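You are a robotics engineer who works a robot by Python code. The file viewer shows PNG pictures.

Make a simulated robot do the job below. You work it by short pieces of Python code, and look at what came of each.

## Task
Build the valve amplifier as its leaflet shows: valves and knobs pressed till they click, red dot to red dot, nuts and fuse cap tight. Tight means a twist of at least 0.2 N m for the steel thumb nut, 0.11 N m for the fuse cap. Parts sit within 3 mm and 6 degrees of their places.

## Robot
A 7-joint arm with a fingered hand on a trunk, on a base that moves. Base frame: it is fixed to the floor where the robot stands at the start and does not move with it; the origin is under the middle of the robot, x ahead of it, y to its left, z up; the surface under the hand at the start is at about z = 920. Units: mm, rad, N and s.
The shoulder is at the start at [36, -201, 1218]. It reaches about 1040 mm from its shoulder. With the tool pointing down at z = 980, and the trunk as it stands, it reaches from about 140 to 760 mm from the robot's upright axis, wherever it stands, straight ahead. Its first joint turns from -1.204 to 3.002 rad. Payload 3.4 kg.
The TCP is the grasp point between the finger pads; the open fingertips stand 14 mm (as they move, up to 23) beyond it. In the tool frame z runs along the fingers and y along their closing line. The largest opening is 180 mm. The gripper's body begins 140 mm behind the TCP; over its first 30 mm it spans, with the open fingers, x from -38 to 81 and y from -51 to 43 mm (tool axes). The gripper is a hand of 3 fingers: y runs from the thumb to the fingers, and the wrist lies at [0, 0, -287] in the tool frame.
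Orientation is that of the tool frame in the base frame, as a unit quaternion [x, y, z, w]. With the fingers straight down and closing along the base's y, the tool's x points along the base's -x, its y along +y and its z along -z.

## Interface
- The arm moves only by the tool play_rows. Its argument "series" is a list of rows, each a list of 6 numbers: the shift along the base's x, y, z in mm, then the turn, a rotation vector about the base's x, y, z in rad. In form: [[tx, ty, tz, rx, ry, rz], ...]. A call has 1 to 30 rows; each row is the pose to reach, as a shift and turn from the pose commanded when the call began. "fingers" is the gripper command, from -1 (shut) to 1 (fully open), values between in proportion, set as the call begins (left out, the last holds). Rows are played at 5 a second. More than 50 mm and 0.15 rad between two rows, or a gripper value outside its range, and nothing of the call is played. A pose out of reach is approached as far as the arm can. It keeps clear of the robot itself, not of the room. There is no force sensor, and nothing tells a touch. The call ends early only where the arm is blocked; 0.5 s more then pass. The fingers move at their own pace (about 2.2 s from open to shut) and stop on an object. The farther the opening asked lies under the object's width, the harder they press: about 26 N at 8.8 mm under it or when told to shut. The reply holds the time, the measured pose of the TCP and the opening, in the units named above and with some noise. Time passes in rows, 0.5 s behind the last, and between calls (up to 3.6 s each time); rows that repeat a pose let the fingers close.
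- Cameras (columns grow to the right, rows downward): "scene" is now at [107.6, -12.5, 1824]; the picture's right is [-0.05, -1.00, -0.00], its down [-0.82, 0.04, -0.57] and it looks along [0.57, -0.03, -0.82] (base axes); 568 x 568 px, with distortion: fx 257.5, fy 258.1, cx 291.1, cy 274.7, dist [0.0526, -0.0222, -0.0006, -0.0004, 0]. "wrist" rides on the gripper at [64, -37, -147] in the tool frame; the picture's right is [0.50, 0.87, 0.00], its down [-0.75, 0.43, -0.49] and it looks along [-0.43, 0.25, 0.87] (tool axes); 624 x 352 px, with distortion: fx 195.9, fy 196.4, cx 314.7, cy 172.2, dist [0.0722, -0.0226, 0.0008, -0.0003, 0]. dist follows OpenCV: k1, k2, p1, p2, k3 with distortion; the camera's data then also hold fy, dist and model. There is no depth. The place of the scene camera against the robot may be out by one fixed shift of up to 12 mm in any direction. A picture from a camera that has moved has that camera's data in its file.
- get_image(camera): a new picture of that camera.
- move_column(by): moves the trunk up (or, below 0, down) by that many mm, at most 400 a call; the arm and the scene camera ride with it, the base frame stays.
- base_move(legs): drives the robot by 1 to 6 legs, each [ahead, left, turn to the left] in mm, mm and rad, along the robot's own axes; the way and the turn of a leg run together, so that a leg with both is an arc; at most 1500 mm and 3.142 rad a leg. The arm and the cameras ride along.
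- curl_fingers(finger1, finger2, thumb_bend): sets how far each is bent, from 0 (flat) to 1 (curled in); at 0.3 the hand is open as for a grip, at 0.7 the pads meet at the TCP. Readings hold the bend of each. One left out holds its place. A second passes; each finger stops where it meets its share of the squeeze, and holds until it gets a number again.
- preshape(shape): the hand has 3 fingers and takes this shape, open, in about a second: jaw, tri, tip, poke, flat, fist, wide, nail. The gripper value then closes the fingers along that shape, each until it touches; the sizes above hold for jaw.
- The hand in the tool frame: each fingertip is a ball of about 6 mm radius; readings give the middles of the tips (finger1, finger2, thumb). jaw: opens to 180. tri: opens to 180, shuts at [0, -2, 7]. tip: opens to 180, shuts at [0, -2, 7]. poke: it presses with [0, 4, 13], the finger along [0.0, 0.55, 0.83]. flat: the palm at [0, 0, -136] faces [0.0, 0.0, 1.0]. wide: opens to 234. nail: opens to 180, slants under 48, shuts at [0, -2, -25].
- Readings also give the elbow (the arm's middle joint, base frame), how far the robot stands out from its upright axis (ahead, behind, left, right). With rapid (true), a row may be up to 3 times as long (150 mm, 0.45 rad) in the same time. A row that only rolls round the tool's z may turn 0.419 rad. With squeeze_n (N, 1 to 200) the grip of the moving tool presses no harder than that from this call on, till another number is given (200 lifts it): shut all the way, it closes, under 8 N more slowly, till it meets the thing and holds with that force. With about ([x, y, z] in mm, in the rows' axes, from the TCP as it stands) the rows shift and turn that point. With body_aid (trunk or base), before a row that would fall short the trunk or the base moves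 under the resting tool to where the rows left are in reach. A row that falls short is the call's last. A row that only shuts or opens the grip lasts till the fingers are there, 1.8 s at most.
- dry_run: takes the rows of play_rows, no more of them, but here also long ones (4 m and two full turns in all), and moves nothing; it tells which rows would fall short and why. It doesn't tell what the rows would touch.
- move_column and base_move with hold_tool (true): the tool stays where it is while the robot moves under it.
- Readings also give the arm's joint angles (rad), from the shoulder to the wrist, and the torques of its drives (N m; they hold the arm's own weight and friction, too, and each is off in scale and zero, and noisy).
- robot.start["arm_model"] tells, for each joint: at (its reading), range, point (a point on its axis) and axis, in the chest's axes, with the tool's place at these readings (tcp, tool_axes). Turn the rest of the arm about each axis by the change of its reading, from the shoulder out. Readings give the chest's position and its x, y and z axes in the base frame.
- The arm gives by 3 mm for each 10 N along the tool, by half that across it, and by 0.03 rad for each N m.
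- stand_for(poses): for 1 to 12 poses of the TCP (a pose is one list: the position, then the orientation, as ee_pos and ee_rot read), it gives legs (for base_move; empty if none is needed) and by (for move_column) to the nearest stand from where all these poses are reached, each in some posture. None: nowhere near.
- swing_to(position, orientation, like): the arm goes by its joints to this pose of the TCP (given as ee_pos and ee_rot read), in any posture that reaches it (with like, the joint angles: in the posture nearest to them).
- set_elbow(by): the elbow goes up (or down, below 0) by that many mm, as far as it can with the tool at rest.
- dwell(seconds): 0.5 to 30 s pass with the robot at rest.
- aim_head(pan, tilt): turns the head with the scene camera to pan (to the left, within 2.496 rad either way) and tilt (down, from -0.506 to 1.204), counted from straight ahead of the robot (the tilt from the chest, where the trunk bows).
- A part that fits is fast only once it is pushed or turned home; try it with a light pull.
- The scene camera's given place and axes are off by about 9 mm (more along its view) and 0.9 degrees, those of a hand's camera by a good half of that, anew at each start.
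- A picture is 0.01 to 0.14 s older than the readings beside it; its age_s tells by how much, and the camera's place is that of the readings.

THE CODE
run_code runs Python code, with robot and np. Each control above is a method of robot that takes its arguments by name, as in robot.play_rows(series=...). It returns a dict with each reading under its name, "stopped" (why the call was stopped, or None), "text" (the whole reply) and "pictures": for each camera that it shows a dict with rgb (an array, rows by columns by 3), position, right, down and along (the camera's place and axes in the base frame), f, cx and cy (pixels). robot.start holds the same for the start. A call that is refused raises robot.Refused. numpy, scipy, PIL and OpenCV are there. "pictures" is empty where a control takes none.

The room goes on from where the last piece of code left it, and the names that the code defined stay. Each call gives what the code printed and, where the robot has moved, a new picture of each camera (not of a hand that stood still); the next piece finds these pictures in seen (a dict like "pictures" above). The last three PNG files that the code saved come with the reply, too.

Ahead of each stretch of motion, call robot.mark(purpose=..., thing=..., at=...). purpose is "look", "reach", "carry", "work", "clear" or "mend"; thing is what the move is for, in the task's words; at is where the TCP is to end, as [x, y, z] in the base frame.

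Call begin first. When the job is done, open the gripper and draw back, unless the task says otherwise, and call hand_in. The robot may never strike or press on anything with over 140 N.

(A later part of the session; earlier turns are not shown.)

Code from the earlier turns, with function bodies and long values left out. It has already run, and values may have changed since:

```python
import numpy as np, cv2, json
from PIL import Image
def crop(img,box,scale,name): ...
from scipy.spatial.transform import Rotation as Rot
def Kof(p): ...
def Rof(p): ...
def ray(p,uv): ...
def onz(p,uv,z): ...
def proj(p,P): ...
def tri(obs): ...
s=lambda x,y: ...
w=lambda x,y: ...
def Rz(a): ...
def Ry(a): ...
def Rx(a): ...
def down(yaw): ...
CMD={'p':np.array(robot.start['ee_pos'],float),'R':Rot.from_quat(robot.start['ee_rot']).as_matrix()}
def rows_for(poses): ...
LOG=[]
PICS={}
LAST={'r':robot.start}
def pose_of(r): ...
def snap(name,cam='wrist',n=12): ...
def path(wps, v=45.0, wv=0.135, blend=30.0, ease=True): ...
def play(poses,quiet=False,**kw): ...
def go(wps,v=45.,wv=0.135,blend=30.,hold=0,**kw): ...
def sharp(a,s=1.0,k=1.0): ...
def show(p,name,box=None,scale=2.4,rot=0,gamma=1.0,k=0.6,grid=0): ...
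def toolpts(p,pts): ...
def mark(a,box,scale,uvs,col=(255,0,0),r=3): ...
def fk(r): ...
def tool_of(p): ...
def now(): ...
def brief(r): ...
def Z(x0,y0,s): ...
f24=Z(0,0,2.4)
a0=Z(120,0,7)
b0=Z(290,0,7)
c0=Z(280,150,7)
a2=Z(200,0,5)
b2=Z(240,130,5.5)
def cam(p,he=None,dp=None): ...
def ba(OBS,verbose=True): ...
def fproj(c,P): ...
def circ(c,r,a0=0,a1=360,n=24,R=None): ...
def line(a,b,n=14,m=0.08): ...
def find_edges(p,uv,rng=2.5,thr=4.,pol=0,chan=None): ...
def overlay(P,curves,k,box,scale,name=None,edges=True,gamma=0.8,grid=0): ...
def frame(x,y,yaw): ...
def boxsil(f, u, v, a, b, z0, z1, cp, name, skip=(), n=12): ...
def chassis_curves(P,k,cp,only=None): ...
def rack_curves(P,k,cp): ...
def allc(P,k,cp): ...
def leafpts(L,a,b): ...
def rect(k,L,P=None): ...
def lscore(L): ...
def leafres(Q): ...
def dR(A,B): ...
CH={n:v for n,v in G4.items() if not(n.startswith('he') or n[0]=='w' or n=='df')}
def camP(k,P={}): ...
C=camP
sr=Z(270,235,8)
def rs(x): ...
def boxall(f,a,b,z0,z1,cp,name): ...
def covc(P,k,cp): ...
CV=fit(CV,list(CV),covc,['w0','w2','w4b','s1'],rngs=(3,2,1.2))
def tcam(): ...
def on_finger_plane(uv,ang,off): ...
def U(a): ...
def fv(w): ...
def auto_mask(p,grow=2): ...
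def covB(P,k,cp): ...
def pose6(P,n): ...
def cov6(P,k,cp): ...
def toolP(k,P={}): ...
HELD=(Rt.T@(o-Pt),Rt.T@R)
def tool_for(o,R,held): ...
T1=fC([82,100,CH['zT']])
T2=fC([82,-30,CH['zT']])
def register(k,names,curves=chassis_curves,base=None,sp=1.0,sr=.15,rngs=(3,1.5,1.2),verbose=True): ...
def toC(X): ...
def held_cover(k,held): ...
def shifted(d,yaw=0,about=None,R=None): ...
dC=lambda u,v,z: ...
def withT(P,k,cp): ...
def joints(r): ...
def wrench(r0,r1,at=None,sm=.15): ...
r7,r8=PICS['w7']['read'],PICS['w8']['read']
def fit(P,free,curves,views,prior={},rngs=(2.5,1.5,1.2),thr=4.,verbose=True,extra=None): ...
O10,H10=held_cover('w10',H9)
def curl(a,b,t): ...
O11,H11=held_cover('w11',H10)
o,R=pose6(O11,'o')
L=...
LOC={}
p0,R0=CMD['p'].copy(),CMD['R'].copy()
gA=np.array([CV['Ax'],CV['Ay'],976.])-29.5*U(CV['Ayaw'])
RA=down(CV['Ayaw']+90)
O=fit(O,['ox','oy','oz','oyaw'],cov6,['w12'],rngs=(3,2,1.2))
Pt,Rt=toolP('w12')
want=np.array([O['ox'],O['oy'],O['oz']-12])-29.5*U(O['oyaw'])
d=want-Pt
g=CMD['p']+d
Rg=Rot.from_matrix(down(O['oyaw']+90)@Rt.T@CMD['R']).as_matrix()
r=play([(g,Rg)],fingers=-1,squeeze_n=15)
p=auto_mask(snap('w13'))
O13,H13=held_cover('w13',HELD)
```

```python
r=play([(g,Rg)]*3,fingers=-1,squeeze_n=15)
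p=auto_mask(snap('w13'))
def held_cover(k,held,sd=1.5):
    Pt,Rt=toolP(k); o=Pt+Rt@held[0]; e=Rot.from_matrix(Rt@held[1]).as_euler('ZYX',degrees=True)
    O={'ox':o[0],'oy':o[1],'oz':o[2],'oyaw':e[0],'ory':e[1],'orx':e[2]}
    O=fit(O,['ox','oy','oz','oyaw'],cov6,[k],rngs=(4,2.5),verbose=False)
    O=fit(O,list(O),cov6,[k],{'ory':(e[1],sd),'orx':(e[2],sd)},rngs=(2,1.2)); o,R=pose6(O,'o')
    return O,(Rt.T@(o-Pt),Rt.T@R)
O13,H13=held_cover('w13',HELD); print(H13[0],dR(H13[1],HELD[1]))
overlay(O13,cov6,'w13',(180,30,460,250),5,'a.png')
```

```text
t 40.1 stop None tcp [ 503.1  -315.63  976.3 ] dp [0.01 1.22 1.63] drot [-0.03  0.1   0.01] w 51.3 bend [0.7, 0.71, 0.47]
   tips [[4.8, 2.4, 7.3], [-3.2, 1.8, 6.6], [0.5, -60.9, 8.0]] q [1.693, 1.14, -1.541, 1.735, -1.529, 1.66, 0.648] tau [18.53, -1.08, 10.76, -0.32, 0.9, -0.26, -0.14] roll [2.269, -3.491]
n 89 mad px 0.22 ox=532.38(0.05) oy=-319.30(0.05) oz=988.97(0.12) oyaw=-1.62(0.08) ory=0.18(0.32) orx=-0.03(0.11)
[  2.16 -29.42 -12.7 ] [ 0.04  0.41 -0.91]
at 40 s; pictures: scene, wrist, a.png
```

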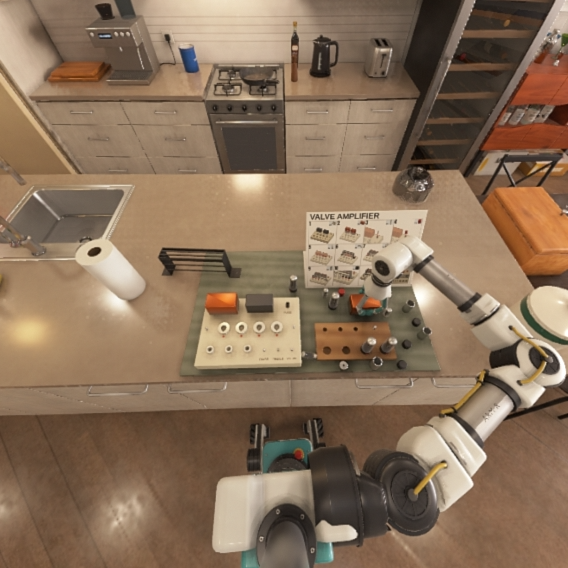

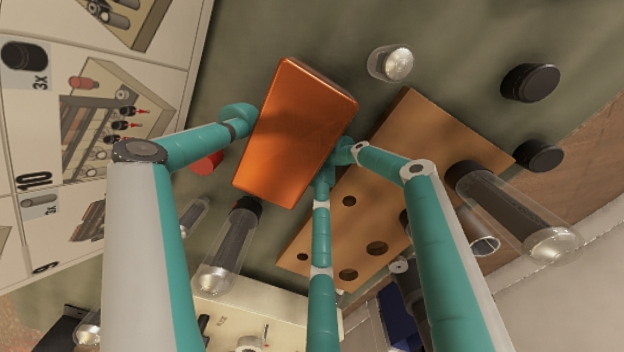

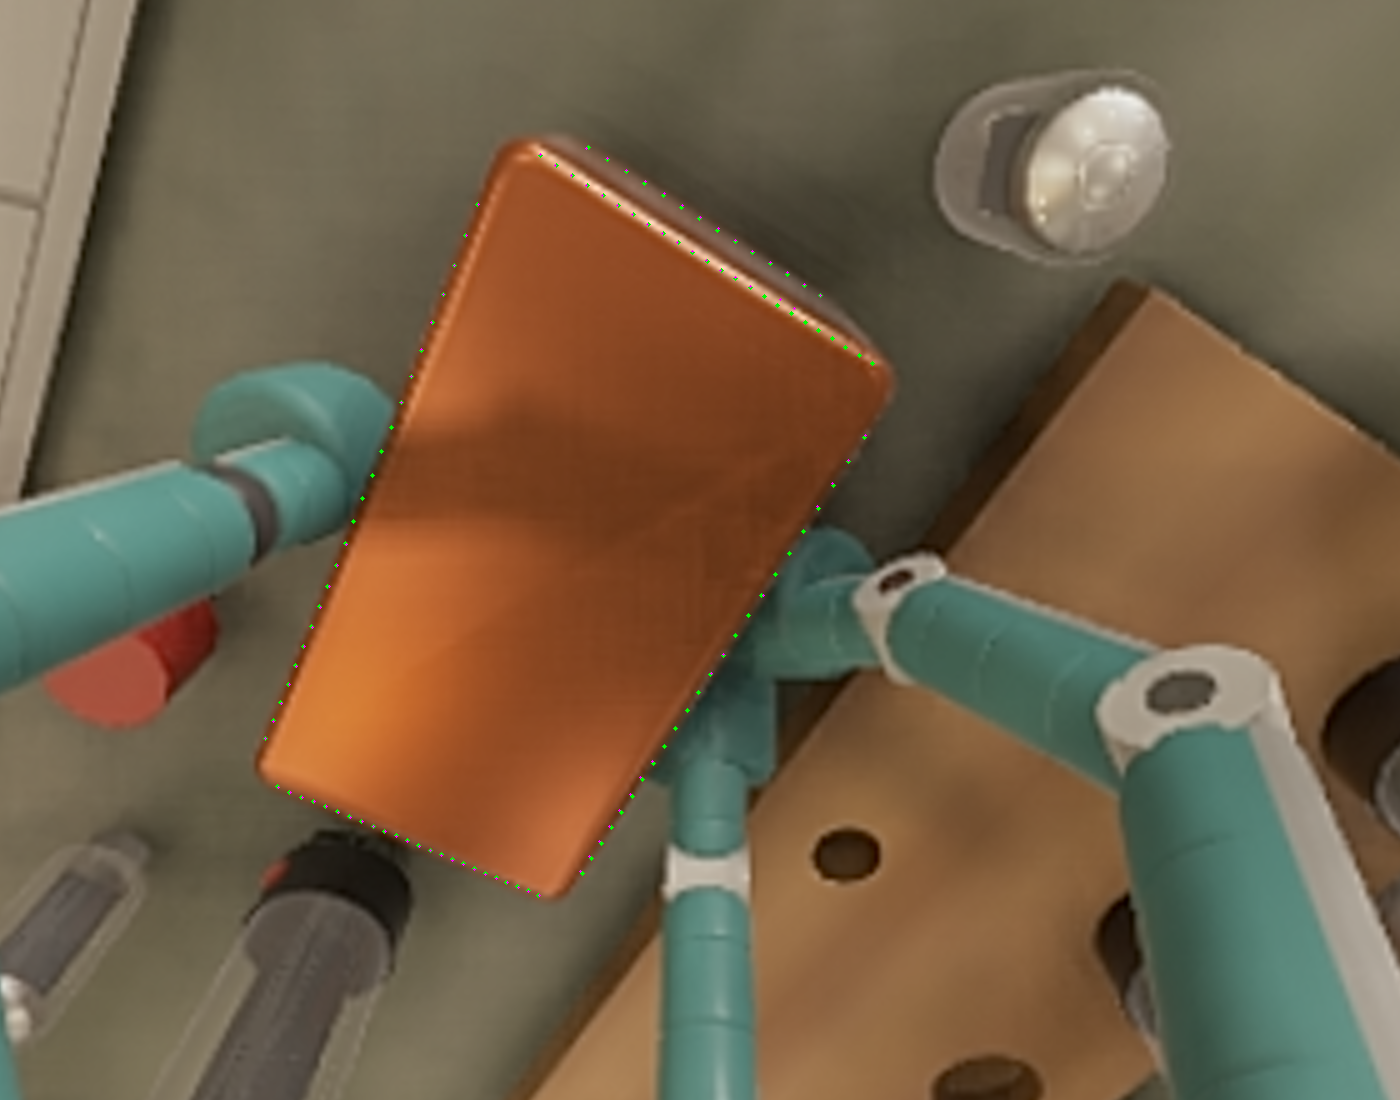

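```python
HELD=H13
Pg,Rg2=tool_for(T2+[0,0,57+4],Rz(CH['cyaw']),HELD); print(Pg)
robot.mark(purpose='carry',thing='transformer cover',at=(Pg-[0,0,59]).tolist())
r=go([([g[0],g[1],1105],Rg),([Pg[0],Pg[1],1108],Rg2),(Pg,Rg2)],v=38,blend=22,hold=3); r14=r
p=auto_mask(snap('w14'))
register('w14',['sh','so','th','d','cF','cR'])
a=overlay(register.P,register.cf,'w14',(200,0,600,260),3.8,'a.png')
O14,H14=held_cover('w14',HELD); print(H14[0],dR(H14[1],HELD[1]))
o,R=pose6(O14,'o'); print('top',toC(o),'bottom',toC(o-57*R[:,2]),'yaw',O14['oyaw']-CH['cyaw'])
Pt,Rt=toolP('w14'); print('by old hold: bottom',toC(Pt+Rt@(HELD[0]-57*HELD[1][:,2])))
```

```text
[ 508.22   65.39 1081.71]
t 44.0 stop None tcp [ 506.58   66.73 1083.1 ] dp [-1.63  1.33  1.39] drot [0.39 0.03 0.08] w 51.2 bend [0.7, 0.71, 0.47]
   tips [[4.8, 2.4, 7.3], [-1.8, 1.9, 6.3], [0.5, -60.9, 8.0]] q [1.861, 0.267, -1.501, 1.44, -1.361, 1.719, 1.267] tau [23.74, 0.68, 10.94, -1.65, 0.8, -0.17, -0.11] roll [1.745, -4.189]
n 153 mad px 0.14 w14_0=-0.10(0.16) w14_1=0.55(0.17) w14_2=-1.38(0.19) w14_3=0.11(0.06) w14_4=-0.10(0.08) w14_5=0.06(0.04)
n 82 mad px 0.23 ox=536.03(0.06) oy=63.05(0.04) oz=1093.28(0.14) oyaw=-2.46(0.08) ory=2.92(0.42) orx=0.31(0.11)
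[  2.07 -29.81 -11.5 ] [-2.96  0.26 -0.11]
top [  80.56  -28.16 1093.28] bottom [  77.66  -27.87 1036.36] yaw 0.2700681747829563
by old hold: bottom [  80.21  -27.75 1037.48]
at 44 s; pictures: scene, wrist, a.png
```

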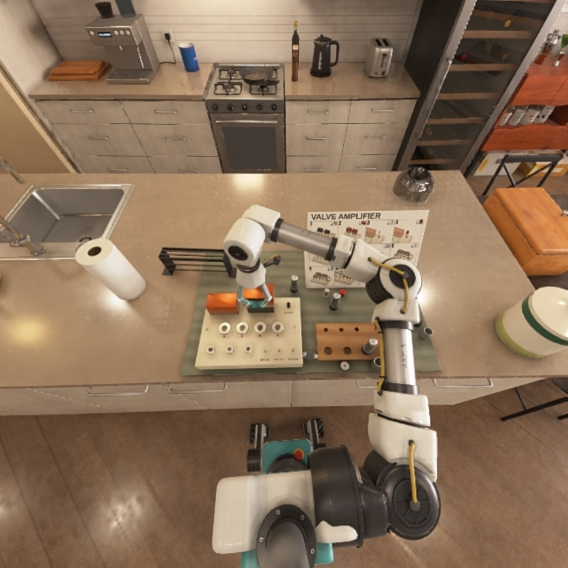

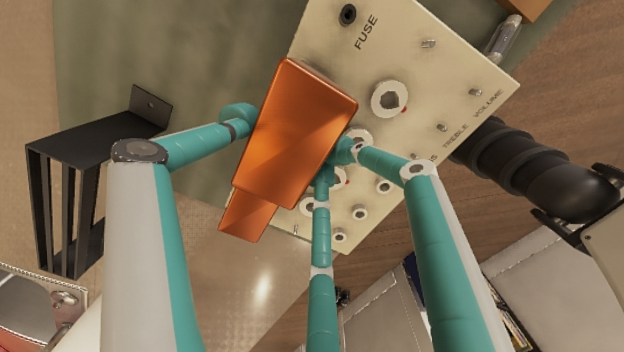

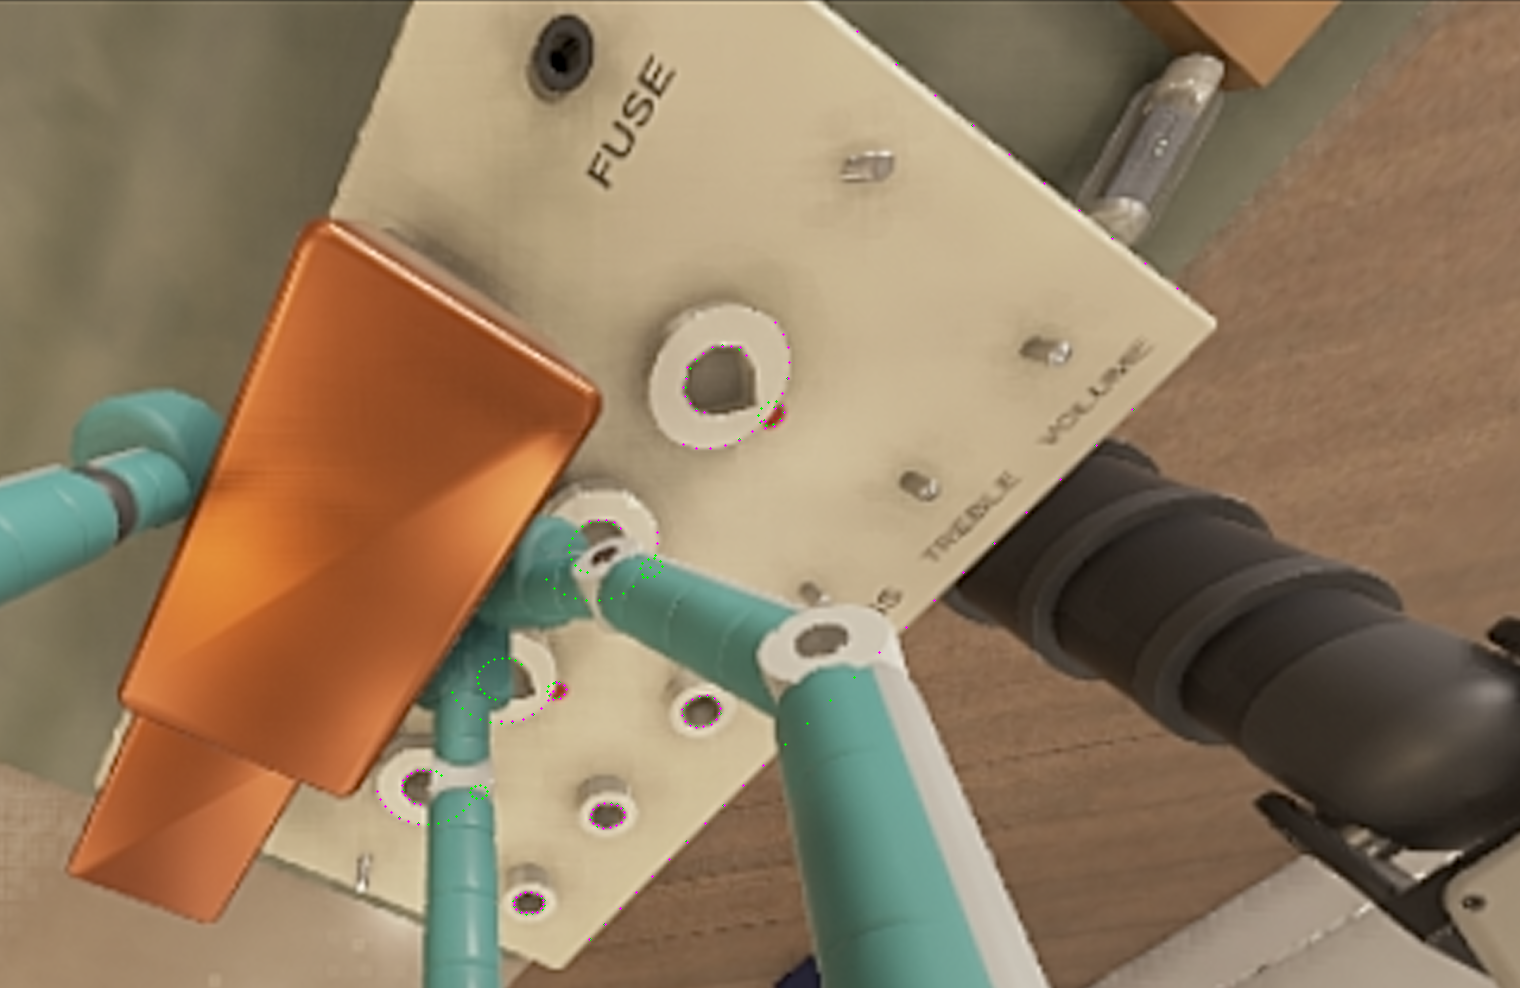

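```python
Image.fromarray(np.vstack([np.hstack([show(PICS[k],None,(275,45,365,115),8,gamma=.8,k=.8,grid=10),show(PICS[k],None,(222,155,312,225),8,gamma=.8,k=.8,grid=10)]) for k in ('w13','w14')])).save('a.png')
```

```text
at 44 s; pictures: a.png
```

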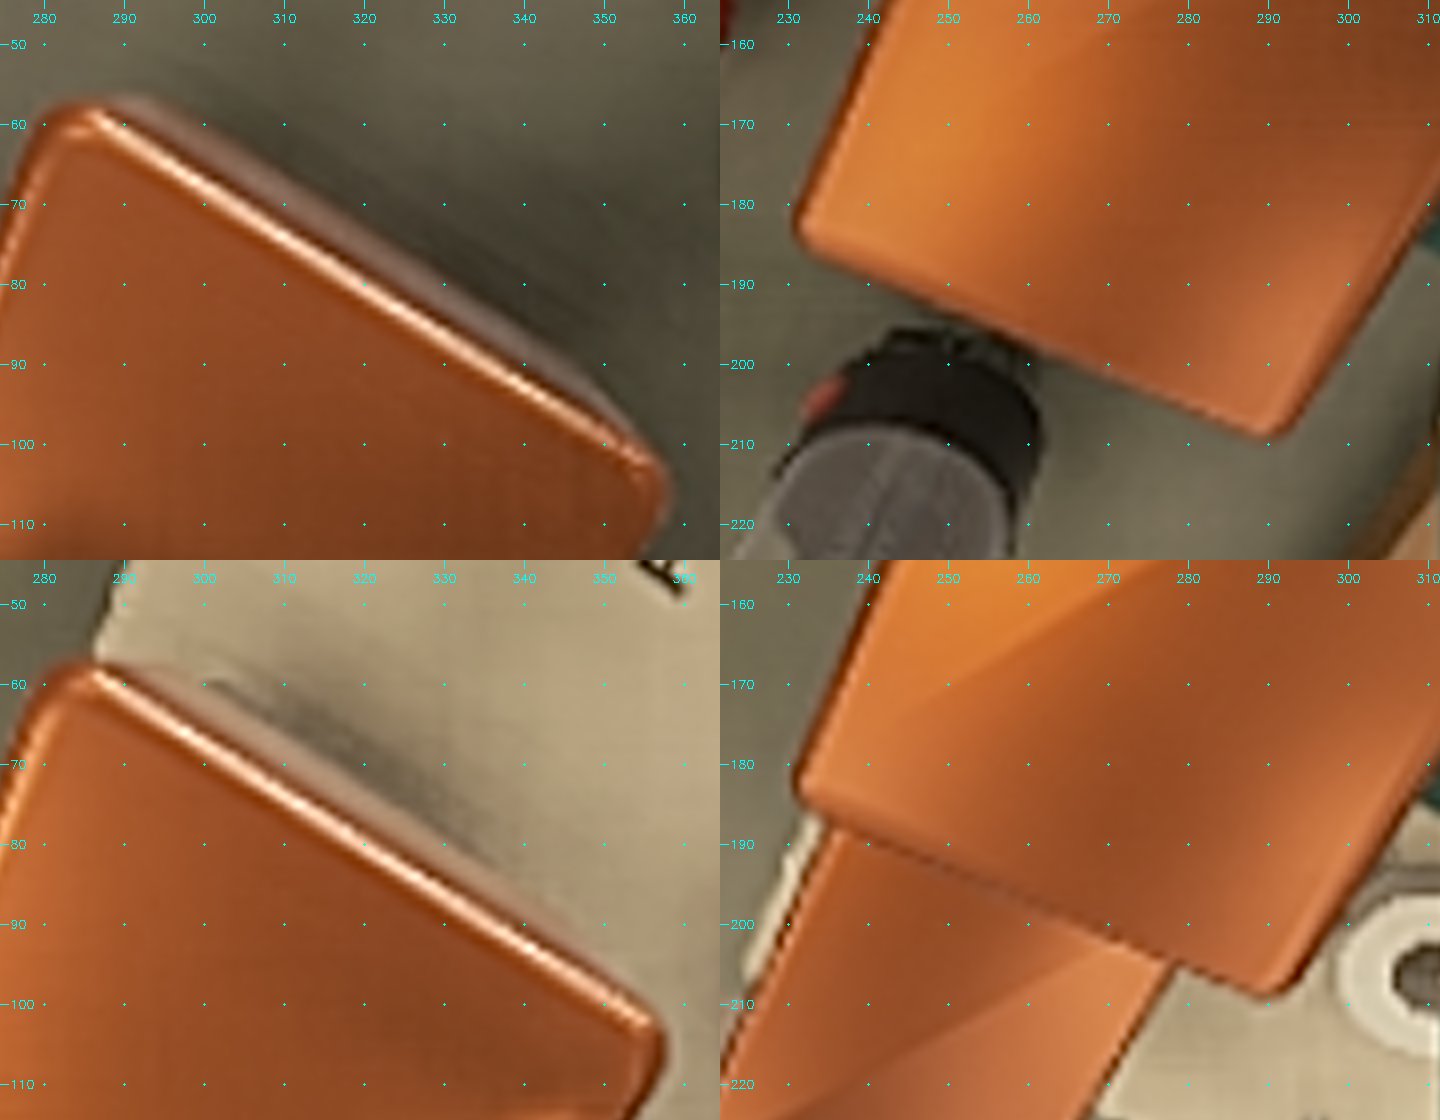

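```python
p1,R1=shifted(dC(0.8,-2.1,-1),-0.3,o)
r=play([(p1,R1),(p1-[0,0,1],R1),(p1-[0,0,4],R1),(p1-[0,0,8],R1),(p1-[0,0,9],R1)]); print(wrench(r14,r,T2,.3)[0])
p=auto_mask(snap('w15'))
register('w15',['sh4','so4','th','cF','cR'])
Pt,Rt=toolP('w15'); print('by old hold: bottom',toC(Pt+Rt@(HELD[0]-57*HELD[1][:,2])))
```

```text
t 45.4 stop None tcp [ 508.91   64.29 1072.22] dp [-0.02  0.89  0.52] drot [-0.05  0.09 -0.13] w 51.2 bend [0.7, 0.71, 0.47]
   tips [[5.5, 2.4, 6.4], [-1.4, 3.3, 6.7], [0.5, -60.9, 8.0]] q [1.848, 0.269, -1.511, 1.44, -1.372, 1.714, 1.269] tau [24.84, -0.43, 10.68, -1.72, 0.66, -0.19, -0.08] roll [1.745, -4.189]
[-0.12 -0.52 -0.34  0.2   0.1   0.05]
n 105 mad px 0.12 w15_0=-0.27(0.16) w15_1=-0.33(0.17) w15_2=-0.84(0.24) w15_3=0.14(0.06) w15_4=0.09(0.09) w15_5=0.07(0.04)
by old hold: bottom [  82.33  -31.53 1027.04]
at 45 s; pictures: scene, wrist
```

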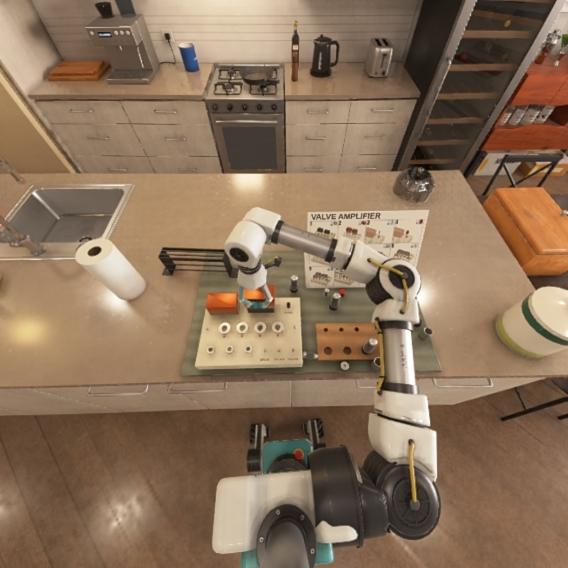

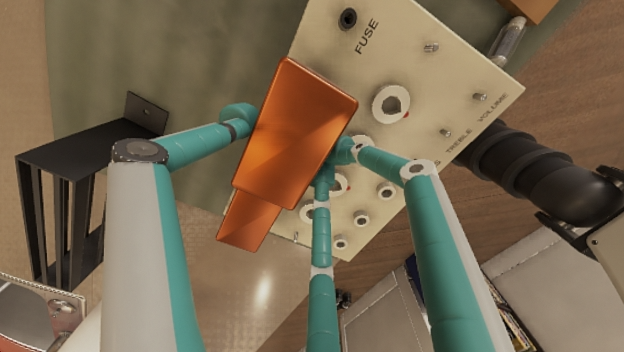

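```python
p0,R0=CMD['p'].copy(),CMD['R'].copy(); tgt=p0+dC(-0.3,1.0,-50)
r=go([(tgt,R0)],v=11,hold=1); print(wrench(r14,r,T2,.3)[0])
p=auto_mask(snap('w16'))
register('w16',['sh4','so4','th','cF','cR'])
O16,H16=held_cover('w16',HELD,.7); o,R=pose6(O16,'o'); print('top',toC(o),H16[0])
def fuseh(P,k,cp):
    c=np.array([P['fx'],P['fy'],P['fz']]); az=np.degrees(np.arctan2(*(c-cp)[[1,0]])); d={'fo':circ(c,P['fR'],az-85,az+85,14),'fi':(circ(c,P['fr'],n=14),{'thr':1.5})}
    d.update(cyl_sides(np.r_[c[:2],CH['zc']],c,P['fR'],cp,'fs')); return d
def cyl_sides(a,b,r,cp,name,n=8,m=.12,o={}):
    a=np.array(a,float);b=np.array(b,float); ax=(b-a)/np.linalg.norm(b-a); v=cp-a; v-=ax*(v@ax); D=np.linalg.norm(v); v/=D; w=np.cross(ax,v); c=min(r/D,.99); s=(1-c*c)**.5
    return {name+t:(line(a+r*(c*v+q*s*w),b+r*(c*v+q*s*w),n,m),o) for t,q in(('L',1),('R',-1))}
register('w12',['sh4','so4','sh3','d4','d3'],verbose=False) if False else None
FH={'fx':532.,'fy':-36.,'fz':1003.,'fR':6.,'fr':3.}
FH=fit(FH,list(FH),fuseh,['w3','w4b','w2','w14','w15'],rngs=(3,2,1.2)); print(toC([FH['fx'],FH['fy'],FH['fz']]))
tl=[]
for k in ['w3','w4b','w2','w14','w15','w12']:
    u=fproj(C(k),[FH['fx'],FH['fy'],992])[0].astype(int); tl.append(overlay(FH,fuseh,k,(u[0]-20,u[1]-20,u[0]+20,u[1]+20),12,gamma=.6))
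Image.fromarray(np.vstack([np.hstack(tl[:3]),np.hstack(tl[3:])])).save('a.png')
```

```text
t 46.9 stop None tcp [ 508.43   64.44 1024.92] dp [-0.24  0.03  3.22] drot [-0.01 -0.   -0.2 ] w 51.6 bend [0.7, 0.71, 0.47]
   tips [[4.9, 1.9, 6.1], [-2.1, 1.9, 7.0], [0.5, -60.9, 8.0]] q [1.787, 0.279, -1.546, 1.482, -1.426, 1.651, 1.288] tau [22.81, 0.3, 9.38, -0.46, 0.74, -0.04, 0.01] roll [1.745, -4.189]
[1.43 0.08 3.34 0.07 0.29 0.1 ]
n 99 mad px 0.17 w16_0=0.17(0.10) w16_1=0.86(0.12) w16_2=-0.65(0.20) w16_3=0.06(0.04) w16_4=0.13(0.08) w16_5=0.14(0.04)
n 93 mad px 0.18 ox=537.84(0.05) oy=61.02(0.04) oz=1036.41(0.13) oyaw=-2.75(0.07) ory=0.28(0.31) orx=-0.05(0.11)
top [  82.46  -30.1  1036.41] [  1.99 -29.47 -12.15]
n 213 mad px 0.36 fx=532.30(0.03) fy=-36.70(0.04) fz=1001.35(0.12) fR=6.74(0.03) fr=3.68(0.04)
[  81.59 -127.97 1001.35]
at 47 s; pictures: scene, wrist, a.png
```

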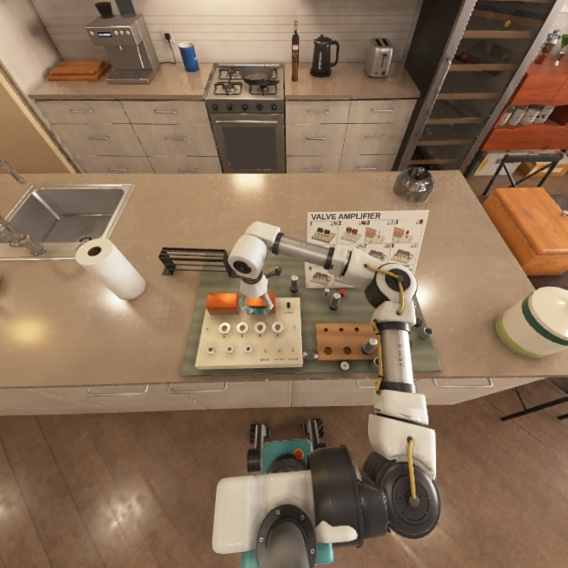

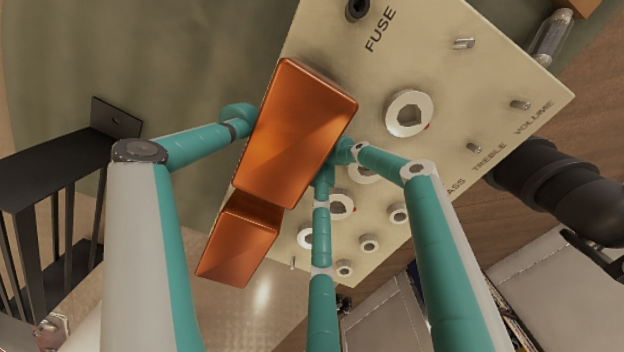

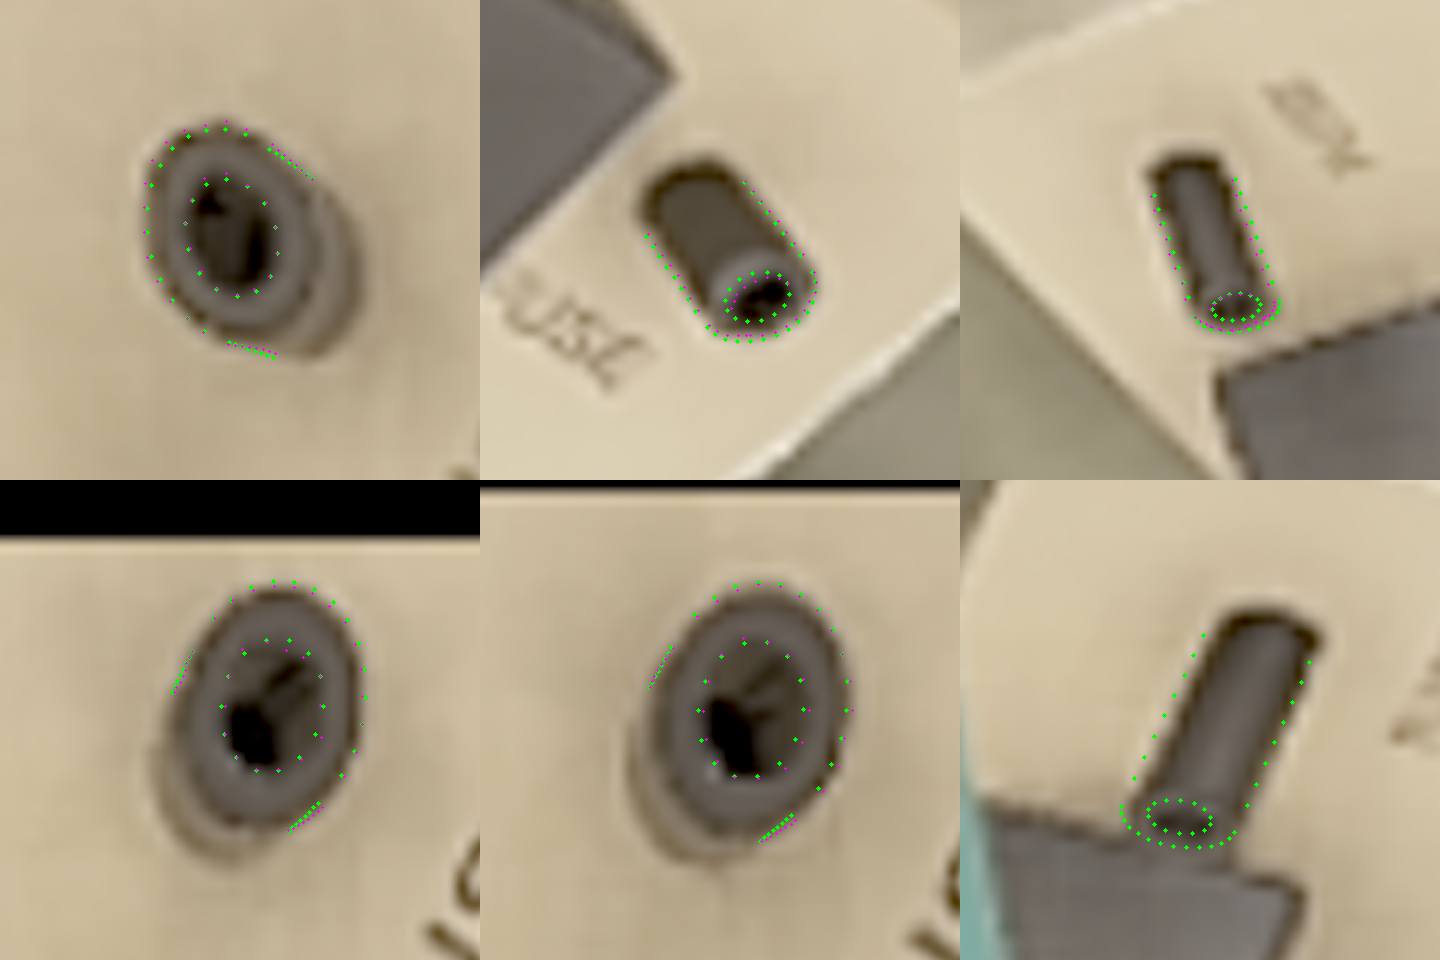

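```python
tl=[show(PICS[k],None,box,7,gamma=.7,k=.4,grid=10) for k,box in (('w14',(300,120,440,225)),('w11',(325,110,465,215)))]
Image.fromarray(np.vstack(tl)).save('a.png')
tl=[]
for k in ['w0','w2','w5','s1']:
    u=fproj(C(k),[440,-340,955])[0].astype(int); tl.append(show(PICS[k],None,(u[0]-12,u[1]-12,u[0]+12,u[1]+12),16,gamma=.8,grid=5))
Image.fromarray(np.hstack(tl)).save('b.png')
tl=[show(PICS['w12'],None,(70,30,230,150),6,gamma=.7),]
Image.fromarray(np.hstack(tl)).save('c.png')
```

```text
at 47 s; pictures: a.png, b.png, c.png
```

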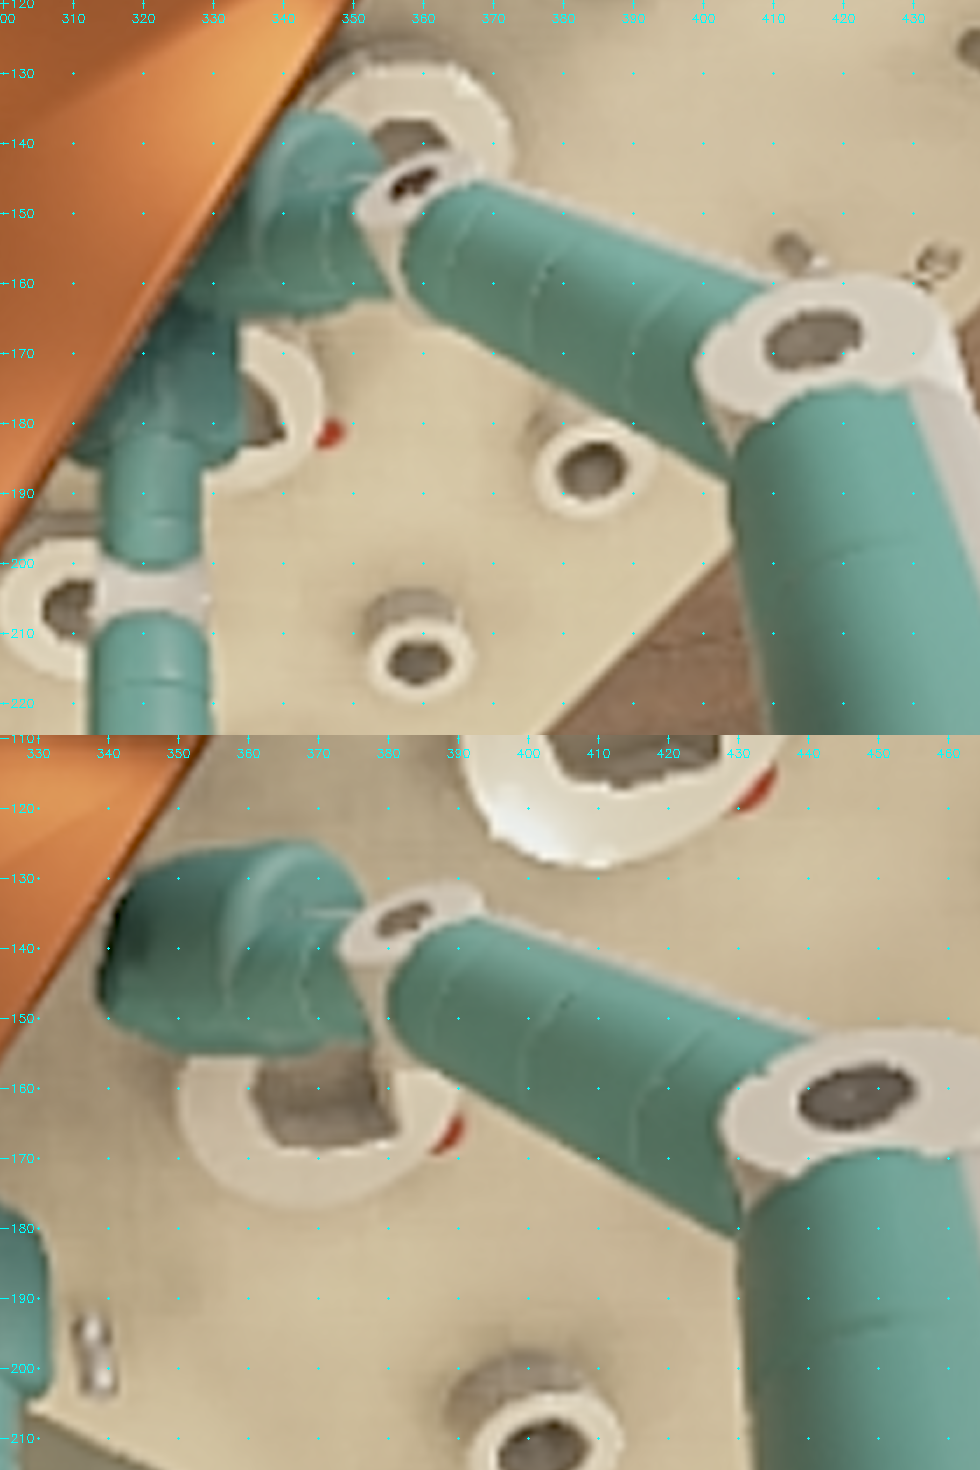

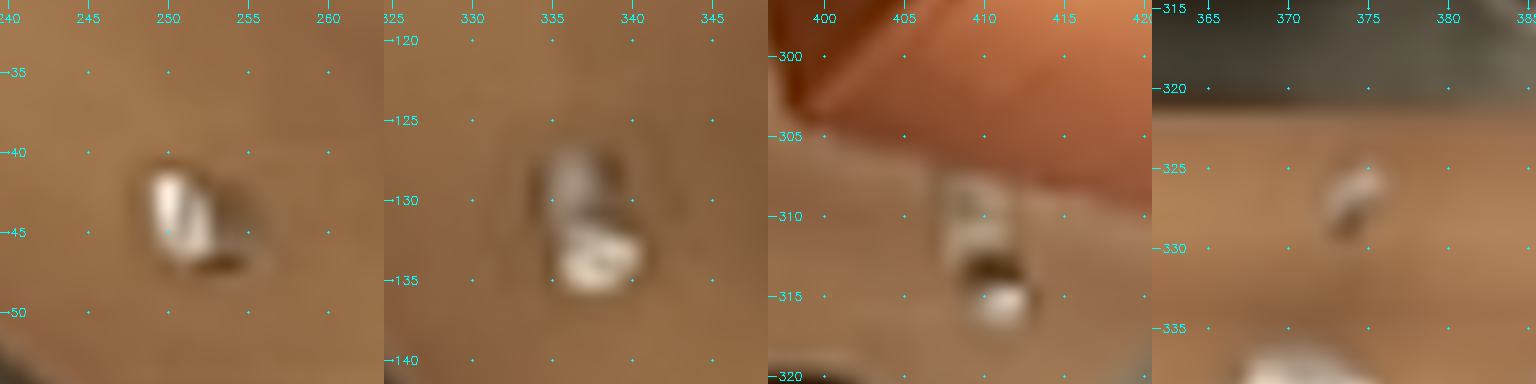

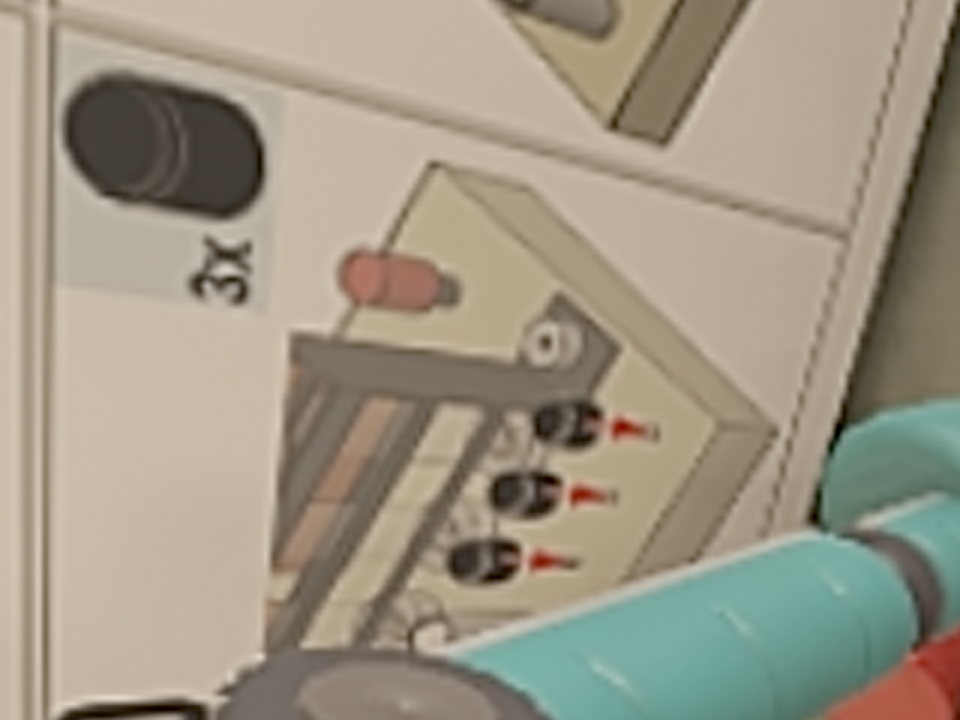

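```python
for nm,uv,off in [('PIP r5',(415.7,168),-8.5),('DIP r5',(358.6,145.6),-7),('PIP r24',(446.7,161.3),-8.5),('DIP r24',(382.3,135.7),-7),('bulb back r24',(368,124.7),0),('bulb back r24',(368,124.7),-4),('bulb heel-in',(362,155),3),('bulb tip in',(338.3,146),0)]: print(nm,on_finger_plane(uv,30,off))
Xf,e=tri([(C('w0'),(250.5,43.7)),(C('w2'),(338,133.5)),(C('w5'),(411.3,315.4)),(C('s1'),(375,326))]); print(Xf,e, Rz(-CH['ryaw'])@(Xf-[CH['rx'],CH['ry'],0]))
print(onz(C('w2'),(336.4,128.6),CH['zr']),onz(C('w0'),(253.6,44.6),CH['zr']))
```

```text
PIP r5 (np.float64(51.1), np.float64(-68.2))
DIP r5 (np.float64(33.5), np.float64(-18.7))
PIP r24 (np.float64(61.6), np.float64(-71.9))
DIP r24 (np.float64(49.4), np.float64(-21.2))
bulb back r24 (np.float64(47.7), np.float64(25.9))
bulb back r24 (np.float64(46.9), np.float64(15.6))
bulb heel-in (np.float64(32.6), np.float64(-14.3))
bulb tip in (np.float64(17.8), np.float64(13.7))
[ 440.14 -339.88  965.52] [0.5, 0.3, 0.8, 0.2] [  -0.81 -120.2   965.52]
[ 440.62 -340.66  944.88] [ 441.13 -340.65  944.88]
at 47 s; pictures: none, as the robot has not moved
```

```python
p0,R0=CMD['p'].copy(),CMD['R'].copy()
robot.mark(purpose='clear',thing='transformer cover',at=(p0+[0,0,50]).tolist())
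r=curl(.62,.62,.42)
r=play([(p0+[0,0,14],R0),(p0+[0,-3,40],R0)],quiet=True)
XF=np.array([440.4,-340.3,965.5]); RF=down(82)
robot.mark(purpose='reach',thing='fuse',at=(XF+[0,0,3]).tolist())
r=go([(p0+[-5,-50,62],R0),(XF+[0,0,112],RF),(XF+[0,0,50],RF),(XF+[0,0,22],RF)],v=44,blend=30,hold=3,fingers=fv(26))
p=auto_mask(snap('w17',n=20)); show(p,'a.png',(220,80,430,260),7,grid=10,gamma=.8,k=.4)
print(fproj(C('w17'),[XF,XF-[0,0,20.5]]))
```

```text
t 48.0 stop None tcp [ 508.07   63.92 1022.15] dp [-0.6  -0.5   0.45] drot [-0.09  0.05  0.  ] w 69.9 bend [0.62, 0.63, 0.42]
   tips [[20.8, 12.5, 7.3], [-19.5, 12.8, 7.6], [0.4, -69.9, 6.8]] q [1.784, 0.279, -1.548, 1.482, -1.428, 1.649, 1.288] tau [24.32, -0.41, 10.46, -1.21, 0.79, -0.14, -0.08] roll None
t 52.2 stop None tcp [ 439.22 -337.61  989.17] dp [-1.18  2.69  1.67] drot [ 0.2  -0.13  0.07] w 26.1 bend [0.64, 0.64, 0.64]
   tips [[15.7, 10.6, 6.7], [-16.0, 9.4, 7.3], [-0.5, -19.4, 6.0]] q [1.649, 1.302, -1.456, 1.915, -1.517, 1.7, 0.754] tau [14.22, -0.47, 10.06, -0.35, 0.74, -0.25, -0.09] roll [2.269, -3.665]
[[320.17 147.65]
 [320.04 139.57]]
at 52 s; pictures: scene, wrist, a.png
```

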